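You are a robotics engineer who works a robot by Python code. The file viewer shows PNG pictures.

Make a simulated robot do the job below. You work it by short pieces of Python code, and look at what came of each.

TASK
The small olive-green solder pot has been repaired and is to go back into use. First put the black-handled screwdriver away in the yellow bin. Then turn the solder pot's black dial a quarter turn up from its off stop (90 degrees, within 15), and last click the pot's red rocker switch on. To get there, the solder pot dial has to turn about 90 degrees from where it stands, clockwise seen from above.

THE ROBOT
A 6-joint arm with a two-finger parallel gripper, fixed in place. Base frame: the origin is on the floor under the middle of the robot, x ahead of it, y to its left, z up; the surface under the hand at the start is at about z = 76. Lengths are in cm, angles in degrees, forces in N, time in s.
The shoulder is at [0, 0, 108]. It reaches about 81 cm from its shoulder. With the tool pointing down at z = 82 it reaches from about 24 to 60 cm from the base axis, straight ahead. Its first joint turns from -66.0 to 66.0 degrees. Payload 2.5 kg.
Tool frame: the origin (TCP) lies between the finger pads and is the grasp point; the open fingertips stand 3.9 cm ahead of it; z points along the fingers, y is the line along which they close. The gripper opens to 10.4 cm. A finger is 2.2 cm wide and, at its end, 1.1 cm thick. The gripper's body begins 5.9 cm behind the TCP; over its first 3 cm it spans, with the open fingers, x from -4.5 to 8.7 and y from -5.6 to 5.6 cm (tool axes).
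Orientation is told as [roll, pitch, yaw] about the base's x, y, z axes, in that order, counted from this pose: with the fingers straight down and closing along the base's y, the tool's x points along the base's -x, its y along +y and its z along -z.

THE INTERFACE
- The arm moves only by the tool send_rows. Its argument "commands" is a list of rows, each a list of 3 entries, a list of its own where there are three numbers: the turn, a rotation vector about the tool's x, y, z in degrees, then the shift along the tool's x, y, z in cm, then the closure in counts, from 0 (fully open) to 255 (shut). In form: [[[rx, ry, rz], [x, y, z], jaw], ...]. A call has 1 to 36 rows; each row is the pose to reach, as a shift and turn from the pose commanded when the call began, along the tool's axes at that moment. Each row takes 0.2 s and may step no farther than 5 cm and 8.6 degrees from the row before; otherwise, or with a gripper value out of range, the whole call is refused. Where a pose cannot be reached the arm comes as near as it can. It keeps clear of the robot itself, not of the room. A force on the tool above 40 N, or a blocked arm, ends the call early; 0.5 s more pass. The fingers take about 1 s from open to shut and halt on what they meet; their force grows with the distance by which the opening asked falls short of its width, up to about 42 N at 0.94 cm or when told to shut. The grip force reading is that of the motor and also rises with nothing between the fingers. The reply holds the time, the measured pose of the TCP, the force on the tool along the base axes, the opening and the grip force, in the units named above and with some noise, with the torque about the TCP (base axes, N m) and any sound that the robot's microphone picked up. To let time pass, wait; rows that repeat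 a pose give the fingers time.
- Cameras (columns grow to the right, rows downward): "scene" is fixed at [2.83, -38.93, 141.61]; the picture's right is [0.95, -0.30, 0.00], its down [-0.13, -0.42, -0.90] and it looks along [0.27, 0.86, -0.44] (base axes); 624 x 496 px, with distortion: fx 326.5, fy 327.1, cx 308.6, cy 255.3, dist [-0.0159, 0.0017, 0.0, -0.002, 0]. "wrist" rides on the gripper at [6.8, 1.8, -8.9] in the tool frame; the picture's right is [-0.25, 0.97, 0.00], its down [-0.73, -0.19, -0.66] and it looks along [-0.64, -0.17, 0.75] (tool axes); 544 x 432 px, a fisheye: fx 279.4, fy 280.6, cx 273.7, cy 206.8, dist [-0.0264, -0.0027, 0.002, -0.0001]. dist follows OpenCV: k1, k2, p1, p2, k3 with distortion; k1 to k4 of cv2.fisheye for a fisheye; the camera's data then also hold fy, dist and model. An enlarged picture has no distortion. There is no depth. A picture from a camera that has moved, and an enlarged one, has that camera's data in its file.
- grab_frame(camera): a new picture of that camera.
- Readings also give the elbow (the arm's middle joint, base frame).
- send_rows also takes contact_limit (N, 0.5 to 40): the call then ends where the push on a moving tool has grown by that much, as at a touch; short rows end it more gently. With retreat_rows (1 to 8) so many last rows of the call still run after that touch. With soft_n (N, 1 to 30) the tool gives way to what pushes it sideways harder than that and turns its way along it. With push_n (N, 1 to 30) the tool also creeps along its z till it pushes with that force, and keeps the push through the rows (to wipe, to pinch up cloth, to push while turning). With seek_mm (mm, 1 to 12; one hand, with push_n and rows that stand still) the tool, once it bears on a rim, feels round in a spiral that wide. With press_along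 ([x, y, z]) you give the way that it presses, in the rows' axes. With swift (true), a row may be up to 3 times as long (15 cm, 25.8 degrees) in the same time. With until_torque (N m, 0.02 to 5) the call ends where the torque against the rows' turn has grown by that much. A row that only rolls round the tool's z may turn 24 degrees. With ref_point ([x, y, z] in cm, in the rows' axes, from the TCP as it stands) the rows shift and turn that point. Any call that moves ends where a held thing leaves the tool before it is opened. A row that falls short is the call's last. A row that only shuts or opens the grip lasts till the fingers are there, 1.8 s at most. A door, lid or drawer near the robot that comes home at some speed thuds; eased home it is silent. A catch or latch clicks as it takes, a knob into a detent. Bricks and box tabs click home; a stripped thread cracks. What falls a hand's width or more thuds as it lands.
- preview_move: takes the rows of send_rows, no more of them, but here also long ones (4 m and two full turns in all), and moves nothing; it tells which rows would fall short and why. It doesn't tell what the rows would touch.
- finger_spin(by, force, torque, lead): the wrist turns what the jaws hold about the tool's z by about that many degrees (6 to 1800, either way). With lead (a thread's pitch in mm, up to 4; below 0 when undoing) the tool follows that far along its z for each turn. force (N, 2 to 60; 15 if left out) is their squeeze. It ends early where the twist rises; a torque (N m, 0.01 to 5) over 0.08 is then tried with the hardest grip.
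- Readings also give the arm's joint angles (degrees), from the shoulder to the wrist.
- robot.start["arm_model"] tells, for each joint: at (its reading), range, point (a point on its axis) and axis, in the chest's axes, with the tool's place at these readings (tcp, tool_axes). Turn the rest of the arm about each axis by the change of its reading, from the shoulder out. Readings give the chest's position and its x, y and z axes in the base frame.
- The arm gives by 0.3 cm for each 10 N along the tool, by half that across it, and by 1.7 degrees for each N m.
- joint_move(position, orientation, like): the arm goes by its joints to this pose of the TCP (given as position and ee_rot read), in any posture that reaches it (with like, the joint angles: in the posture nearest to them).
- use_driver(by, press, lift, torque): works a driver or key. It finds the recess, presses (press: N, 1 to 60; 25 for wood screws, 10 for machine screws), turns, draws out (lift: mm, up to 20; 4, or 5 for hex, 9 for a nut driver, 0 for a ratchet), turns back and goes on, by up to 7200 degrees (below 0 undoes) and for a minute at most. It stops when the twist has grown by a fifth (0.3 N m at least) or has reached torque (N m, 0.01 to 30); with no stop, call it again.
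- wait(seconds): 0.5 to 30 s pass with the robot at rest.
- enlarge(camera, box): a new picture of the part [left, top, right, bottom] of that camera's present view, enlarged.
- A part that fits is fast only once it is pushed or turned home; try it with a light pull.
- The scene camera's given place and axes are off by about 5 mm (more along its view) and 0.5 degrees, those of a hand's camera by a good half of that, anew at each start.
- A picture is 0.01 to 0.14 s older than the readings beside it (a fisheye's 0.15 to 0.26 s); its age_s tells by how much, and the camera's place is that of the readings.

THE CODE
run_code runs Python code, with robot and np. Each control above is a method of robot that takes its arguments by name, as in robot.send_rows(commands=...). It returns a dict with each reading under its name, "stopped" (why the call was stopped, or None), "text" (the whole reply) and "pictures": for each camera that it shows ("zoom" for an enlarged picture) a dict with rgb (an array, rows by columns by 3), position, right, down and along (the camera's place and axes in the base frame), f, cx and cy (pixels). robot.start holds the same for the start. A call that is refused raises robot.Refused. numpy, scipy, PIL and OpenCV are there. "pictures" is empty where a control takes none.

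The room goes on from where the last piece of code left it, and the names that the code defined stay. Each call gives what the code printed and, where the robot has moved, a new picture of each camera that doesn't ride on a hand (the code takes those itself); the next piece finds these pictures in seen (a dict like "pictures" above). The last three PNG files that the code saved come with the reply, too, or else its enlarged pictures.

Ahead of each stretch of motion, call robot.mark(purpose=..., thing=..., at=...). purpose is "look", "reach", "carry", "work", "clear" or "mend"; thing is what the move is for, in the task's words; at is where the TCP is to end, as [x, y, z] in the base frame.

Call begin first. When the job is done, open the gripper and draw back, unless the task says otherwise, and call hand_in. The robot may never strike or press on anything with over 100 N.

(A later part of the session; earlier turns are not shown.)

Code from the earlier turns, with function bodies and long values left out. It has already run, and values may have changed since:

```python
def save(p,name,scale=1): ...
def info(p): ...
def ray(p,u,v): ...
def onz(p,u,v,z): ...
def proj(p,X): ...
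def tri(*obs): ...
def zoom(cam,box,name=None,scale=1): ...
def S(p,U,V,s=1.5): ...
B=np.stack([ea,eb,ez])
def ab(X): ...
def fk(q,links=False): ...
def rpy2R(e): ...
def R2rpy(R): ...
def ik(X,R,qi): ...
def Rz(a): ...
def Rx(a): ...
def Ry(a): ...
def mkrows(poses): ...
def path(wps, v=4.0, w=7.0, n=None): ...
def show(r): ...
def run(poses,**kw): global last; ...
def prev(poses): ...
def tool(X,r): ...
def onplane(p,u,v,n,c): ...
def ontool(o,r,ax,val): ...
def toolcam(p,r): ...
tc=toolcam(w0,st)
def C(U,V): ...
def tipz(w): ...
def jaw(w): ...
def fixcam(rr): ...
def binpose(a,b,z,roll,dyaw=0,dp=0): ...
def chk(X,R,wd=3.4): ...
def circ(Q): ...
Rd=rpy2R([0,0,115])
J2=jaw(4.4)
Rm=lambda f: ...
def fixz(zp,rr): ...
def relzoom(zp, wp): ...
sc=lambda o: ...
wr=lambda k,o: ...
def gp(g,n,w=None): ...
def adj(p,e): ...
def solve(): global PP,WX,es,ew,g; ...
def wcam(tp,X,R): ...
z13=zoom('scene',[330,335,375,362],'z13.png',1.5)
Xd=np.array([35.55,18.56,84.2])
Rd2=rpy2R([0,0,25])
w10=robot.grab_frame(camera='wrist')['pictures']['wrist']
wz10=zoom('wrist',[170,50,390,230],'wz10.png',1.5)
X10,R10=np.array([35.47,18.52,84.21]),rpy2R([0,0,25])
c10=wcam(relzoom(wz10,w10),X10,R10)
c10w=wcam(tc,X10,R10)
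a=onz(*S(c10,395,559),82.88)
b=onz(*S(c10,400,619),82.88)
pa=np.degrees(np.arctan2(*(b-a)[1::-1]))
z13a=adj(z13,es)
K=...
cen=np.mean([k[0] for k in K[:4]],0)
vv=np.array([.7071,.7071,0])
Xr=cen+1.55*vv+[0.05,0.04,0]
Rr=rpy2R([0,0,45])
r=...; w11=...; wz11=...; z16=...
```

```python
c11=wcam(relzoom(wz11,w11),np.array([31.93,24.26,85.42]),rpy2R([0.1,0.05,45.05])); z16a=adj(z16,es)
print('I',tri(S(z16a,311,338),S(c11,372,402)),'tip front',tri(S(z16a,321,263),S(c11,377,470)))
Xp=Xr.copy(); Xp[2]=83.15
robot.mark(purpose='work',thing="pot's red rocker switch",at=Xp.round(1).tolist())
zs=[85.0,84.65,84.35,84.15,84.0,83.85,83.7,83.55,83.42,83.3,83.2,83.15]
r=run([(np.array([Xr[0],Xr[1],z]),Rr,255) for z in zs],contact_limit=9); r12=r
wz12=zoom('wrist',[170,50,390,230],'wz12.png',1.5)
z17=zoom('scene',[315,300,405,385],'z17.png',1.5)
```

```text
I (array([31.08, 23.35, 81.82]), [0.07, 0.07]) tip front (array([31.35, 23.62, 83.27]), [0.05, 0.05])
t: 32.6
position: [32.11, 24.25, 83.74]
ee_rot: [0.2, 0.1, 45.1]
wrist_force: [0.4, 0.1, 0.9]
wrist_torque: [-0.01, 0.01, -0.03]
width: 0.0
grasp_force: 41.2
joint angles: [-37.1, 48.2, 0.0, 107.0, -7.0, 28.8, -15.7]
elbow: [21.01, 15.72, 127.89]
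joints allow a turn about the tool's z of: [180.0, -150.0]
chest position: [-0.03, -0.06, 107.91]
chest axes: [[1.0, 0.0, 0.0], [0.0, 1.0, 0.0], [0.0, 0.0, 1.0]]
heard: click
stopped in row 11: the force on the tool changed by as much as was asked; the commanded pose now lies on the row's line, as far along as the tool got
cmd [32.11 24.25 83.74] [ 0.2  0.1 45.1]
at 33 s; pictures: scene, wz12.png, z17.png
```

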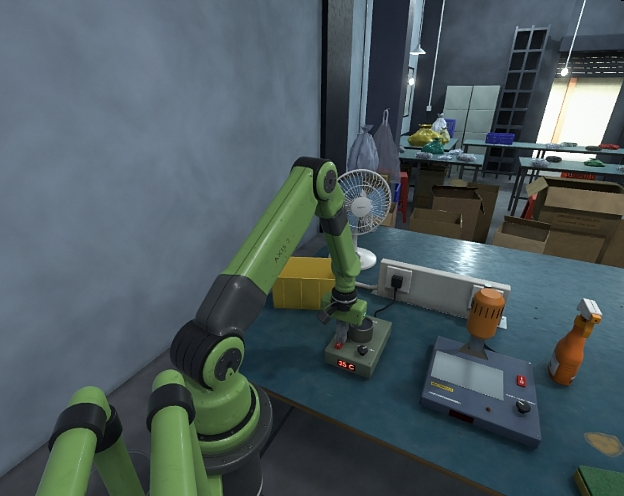

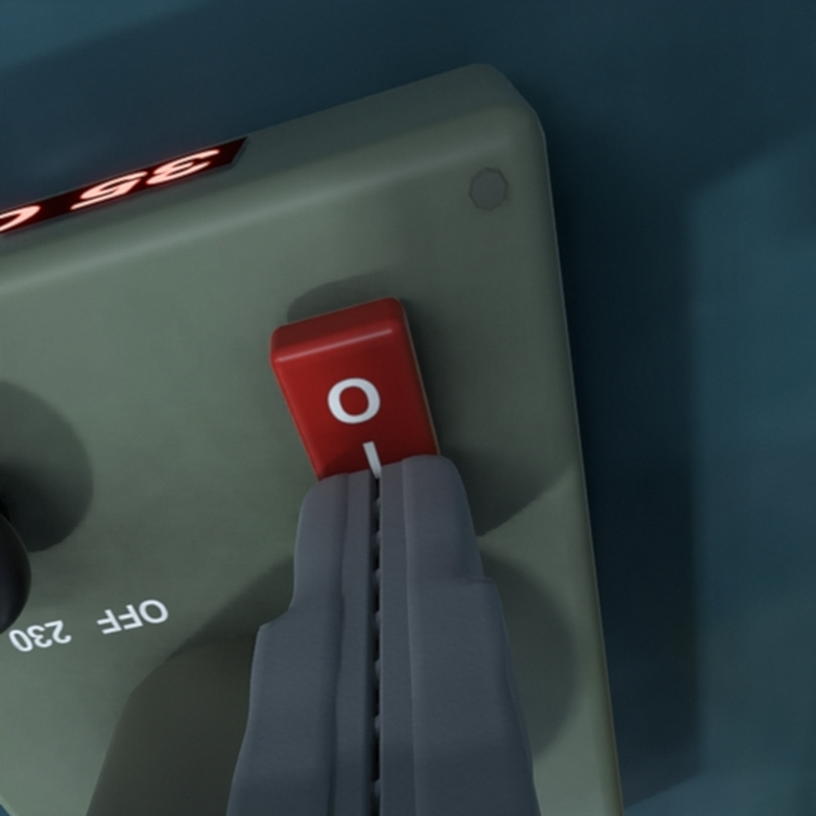

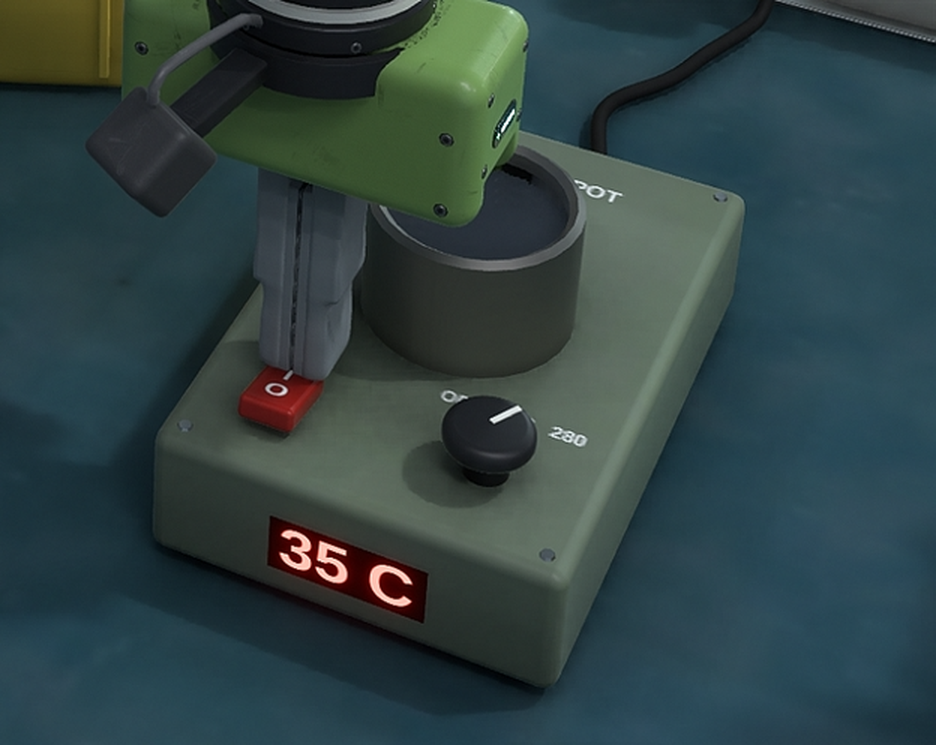

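```python
Xe=np.array([27.5,29,110.])
robot.mark(purpose='clear',thing="pot's red rocker switch",at=Xe.tolist())
r=run(path([([31.7,24.2,90.0],Rr,255),([29.5,26.5,101],Rr,0),(Xe,Rr,0)],v=4))
w13=robot.grab_frame(camera='wrist')['pictures']['wrist']; save(w13,'w13.png',2)
u,v=proj(w13,B.T@np.array([10,64,80]))[0]; print(u,v)
wz13=zoom('wrist',[int(u-70),max(0,int(v-70)),min(544,int(u+70)),int(v+70)],'wz13.png',1.5)
z18=zoom('scene',[230,240,410,390],'z18.png',1.5)
```

```text
t: 35.3
position: [27.32, 29.11, 109.92]
ee_rot: [-0.1, 0.1, 45.0]
wrist_force: [0.2, -0.4, -0.1]
wrist_torque: [0.02, 0.03, -0.01]
width: 10.42
grasp_force: 0.1
joint angles: [-46.9, 19.9, 0.0, 91.3, -23.5, 81.4, -21.3]
elbow: [9.34, 10.11, 138.17]
joints allow a turn about the tool's z of: [190.0, -150.0]
chest position: [-0.03, -0.06, 107.91]
chest axes: [[1.0, 0.0, 0.0], [0.0, 1.0, 0.0], [0.0, 0.0, 1.0]]
cmd [ 27.5  29.  110. ] [ 0.  0. 45.]
390.4968536650751 169.6428824423154
at 35 s; pictures: scene, w13.png, wz13.png, z18.png
```

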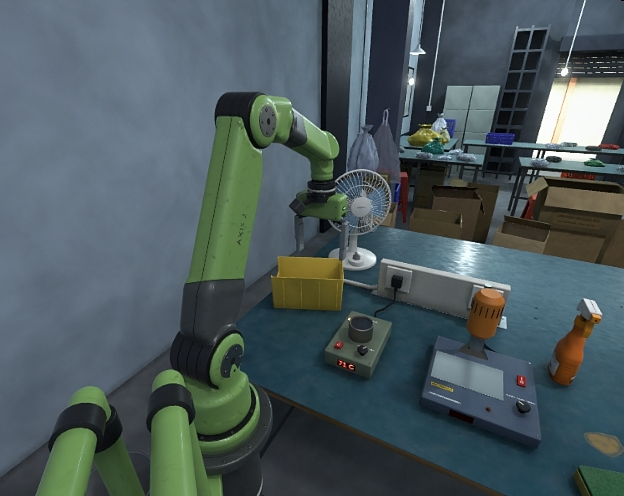

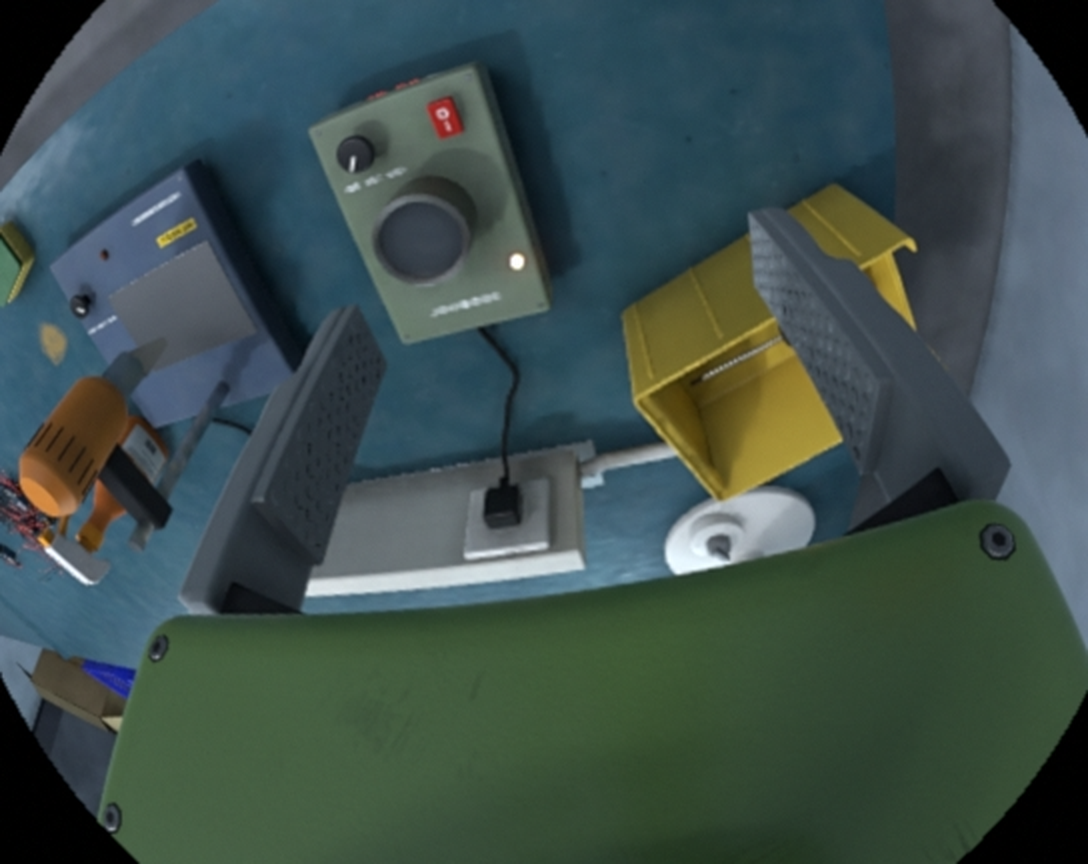

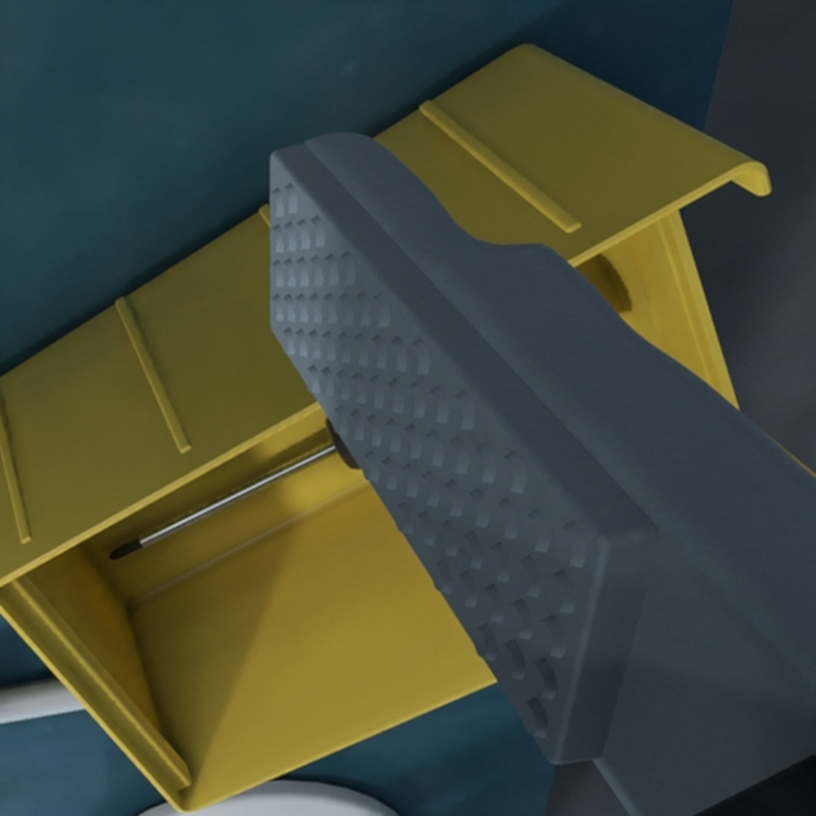

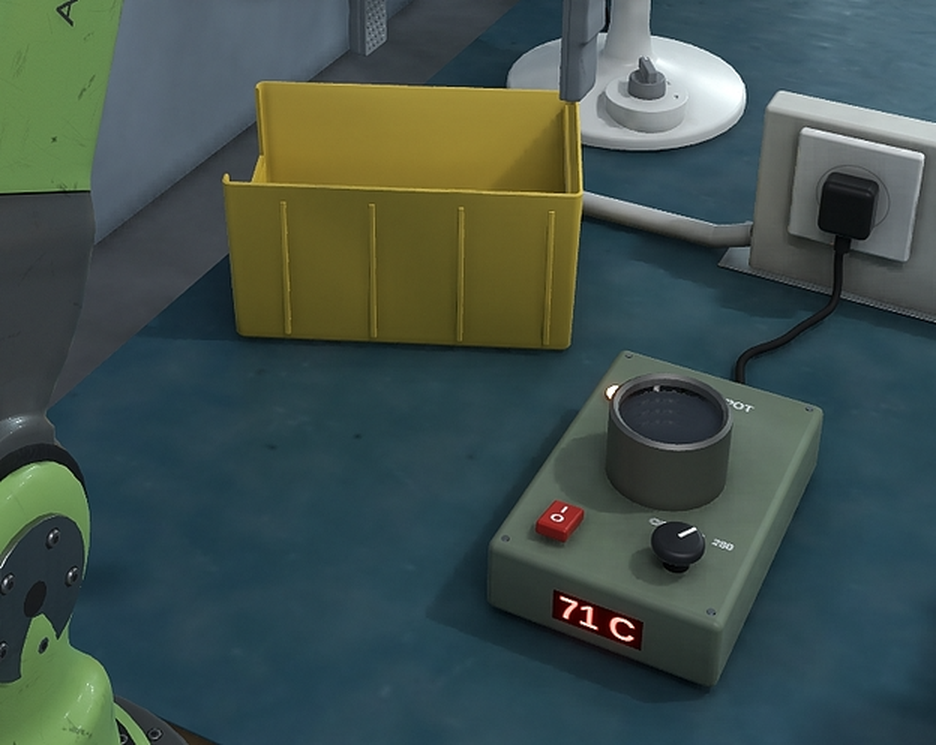

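Request:
hand_in()

```text
Handed in.
```

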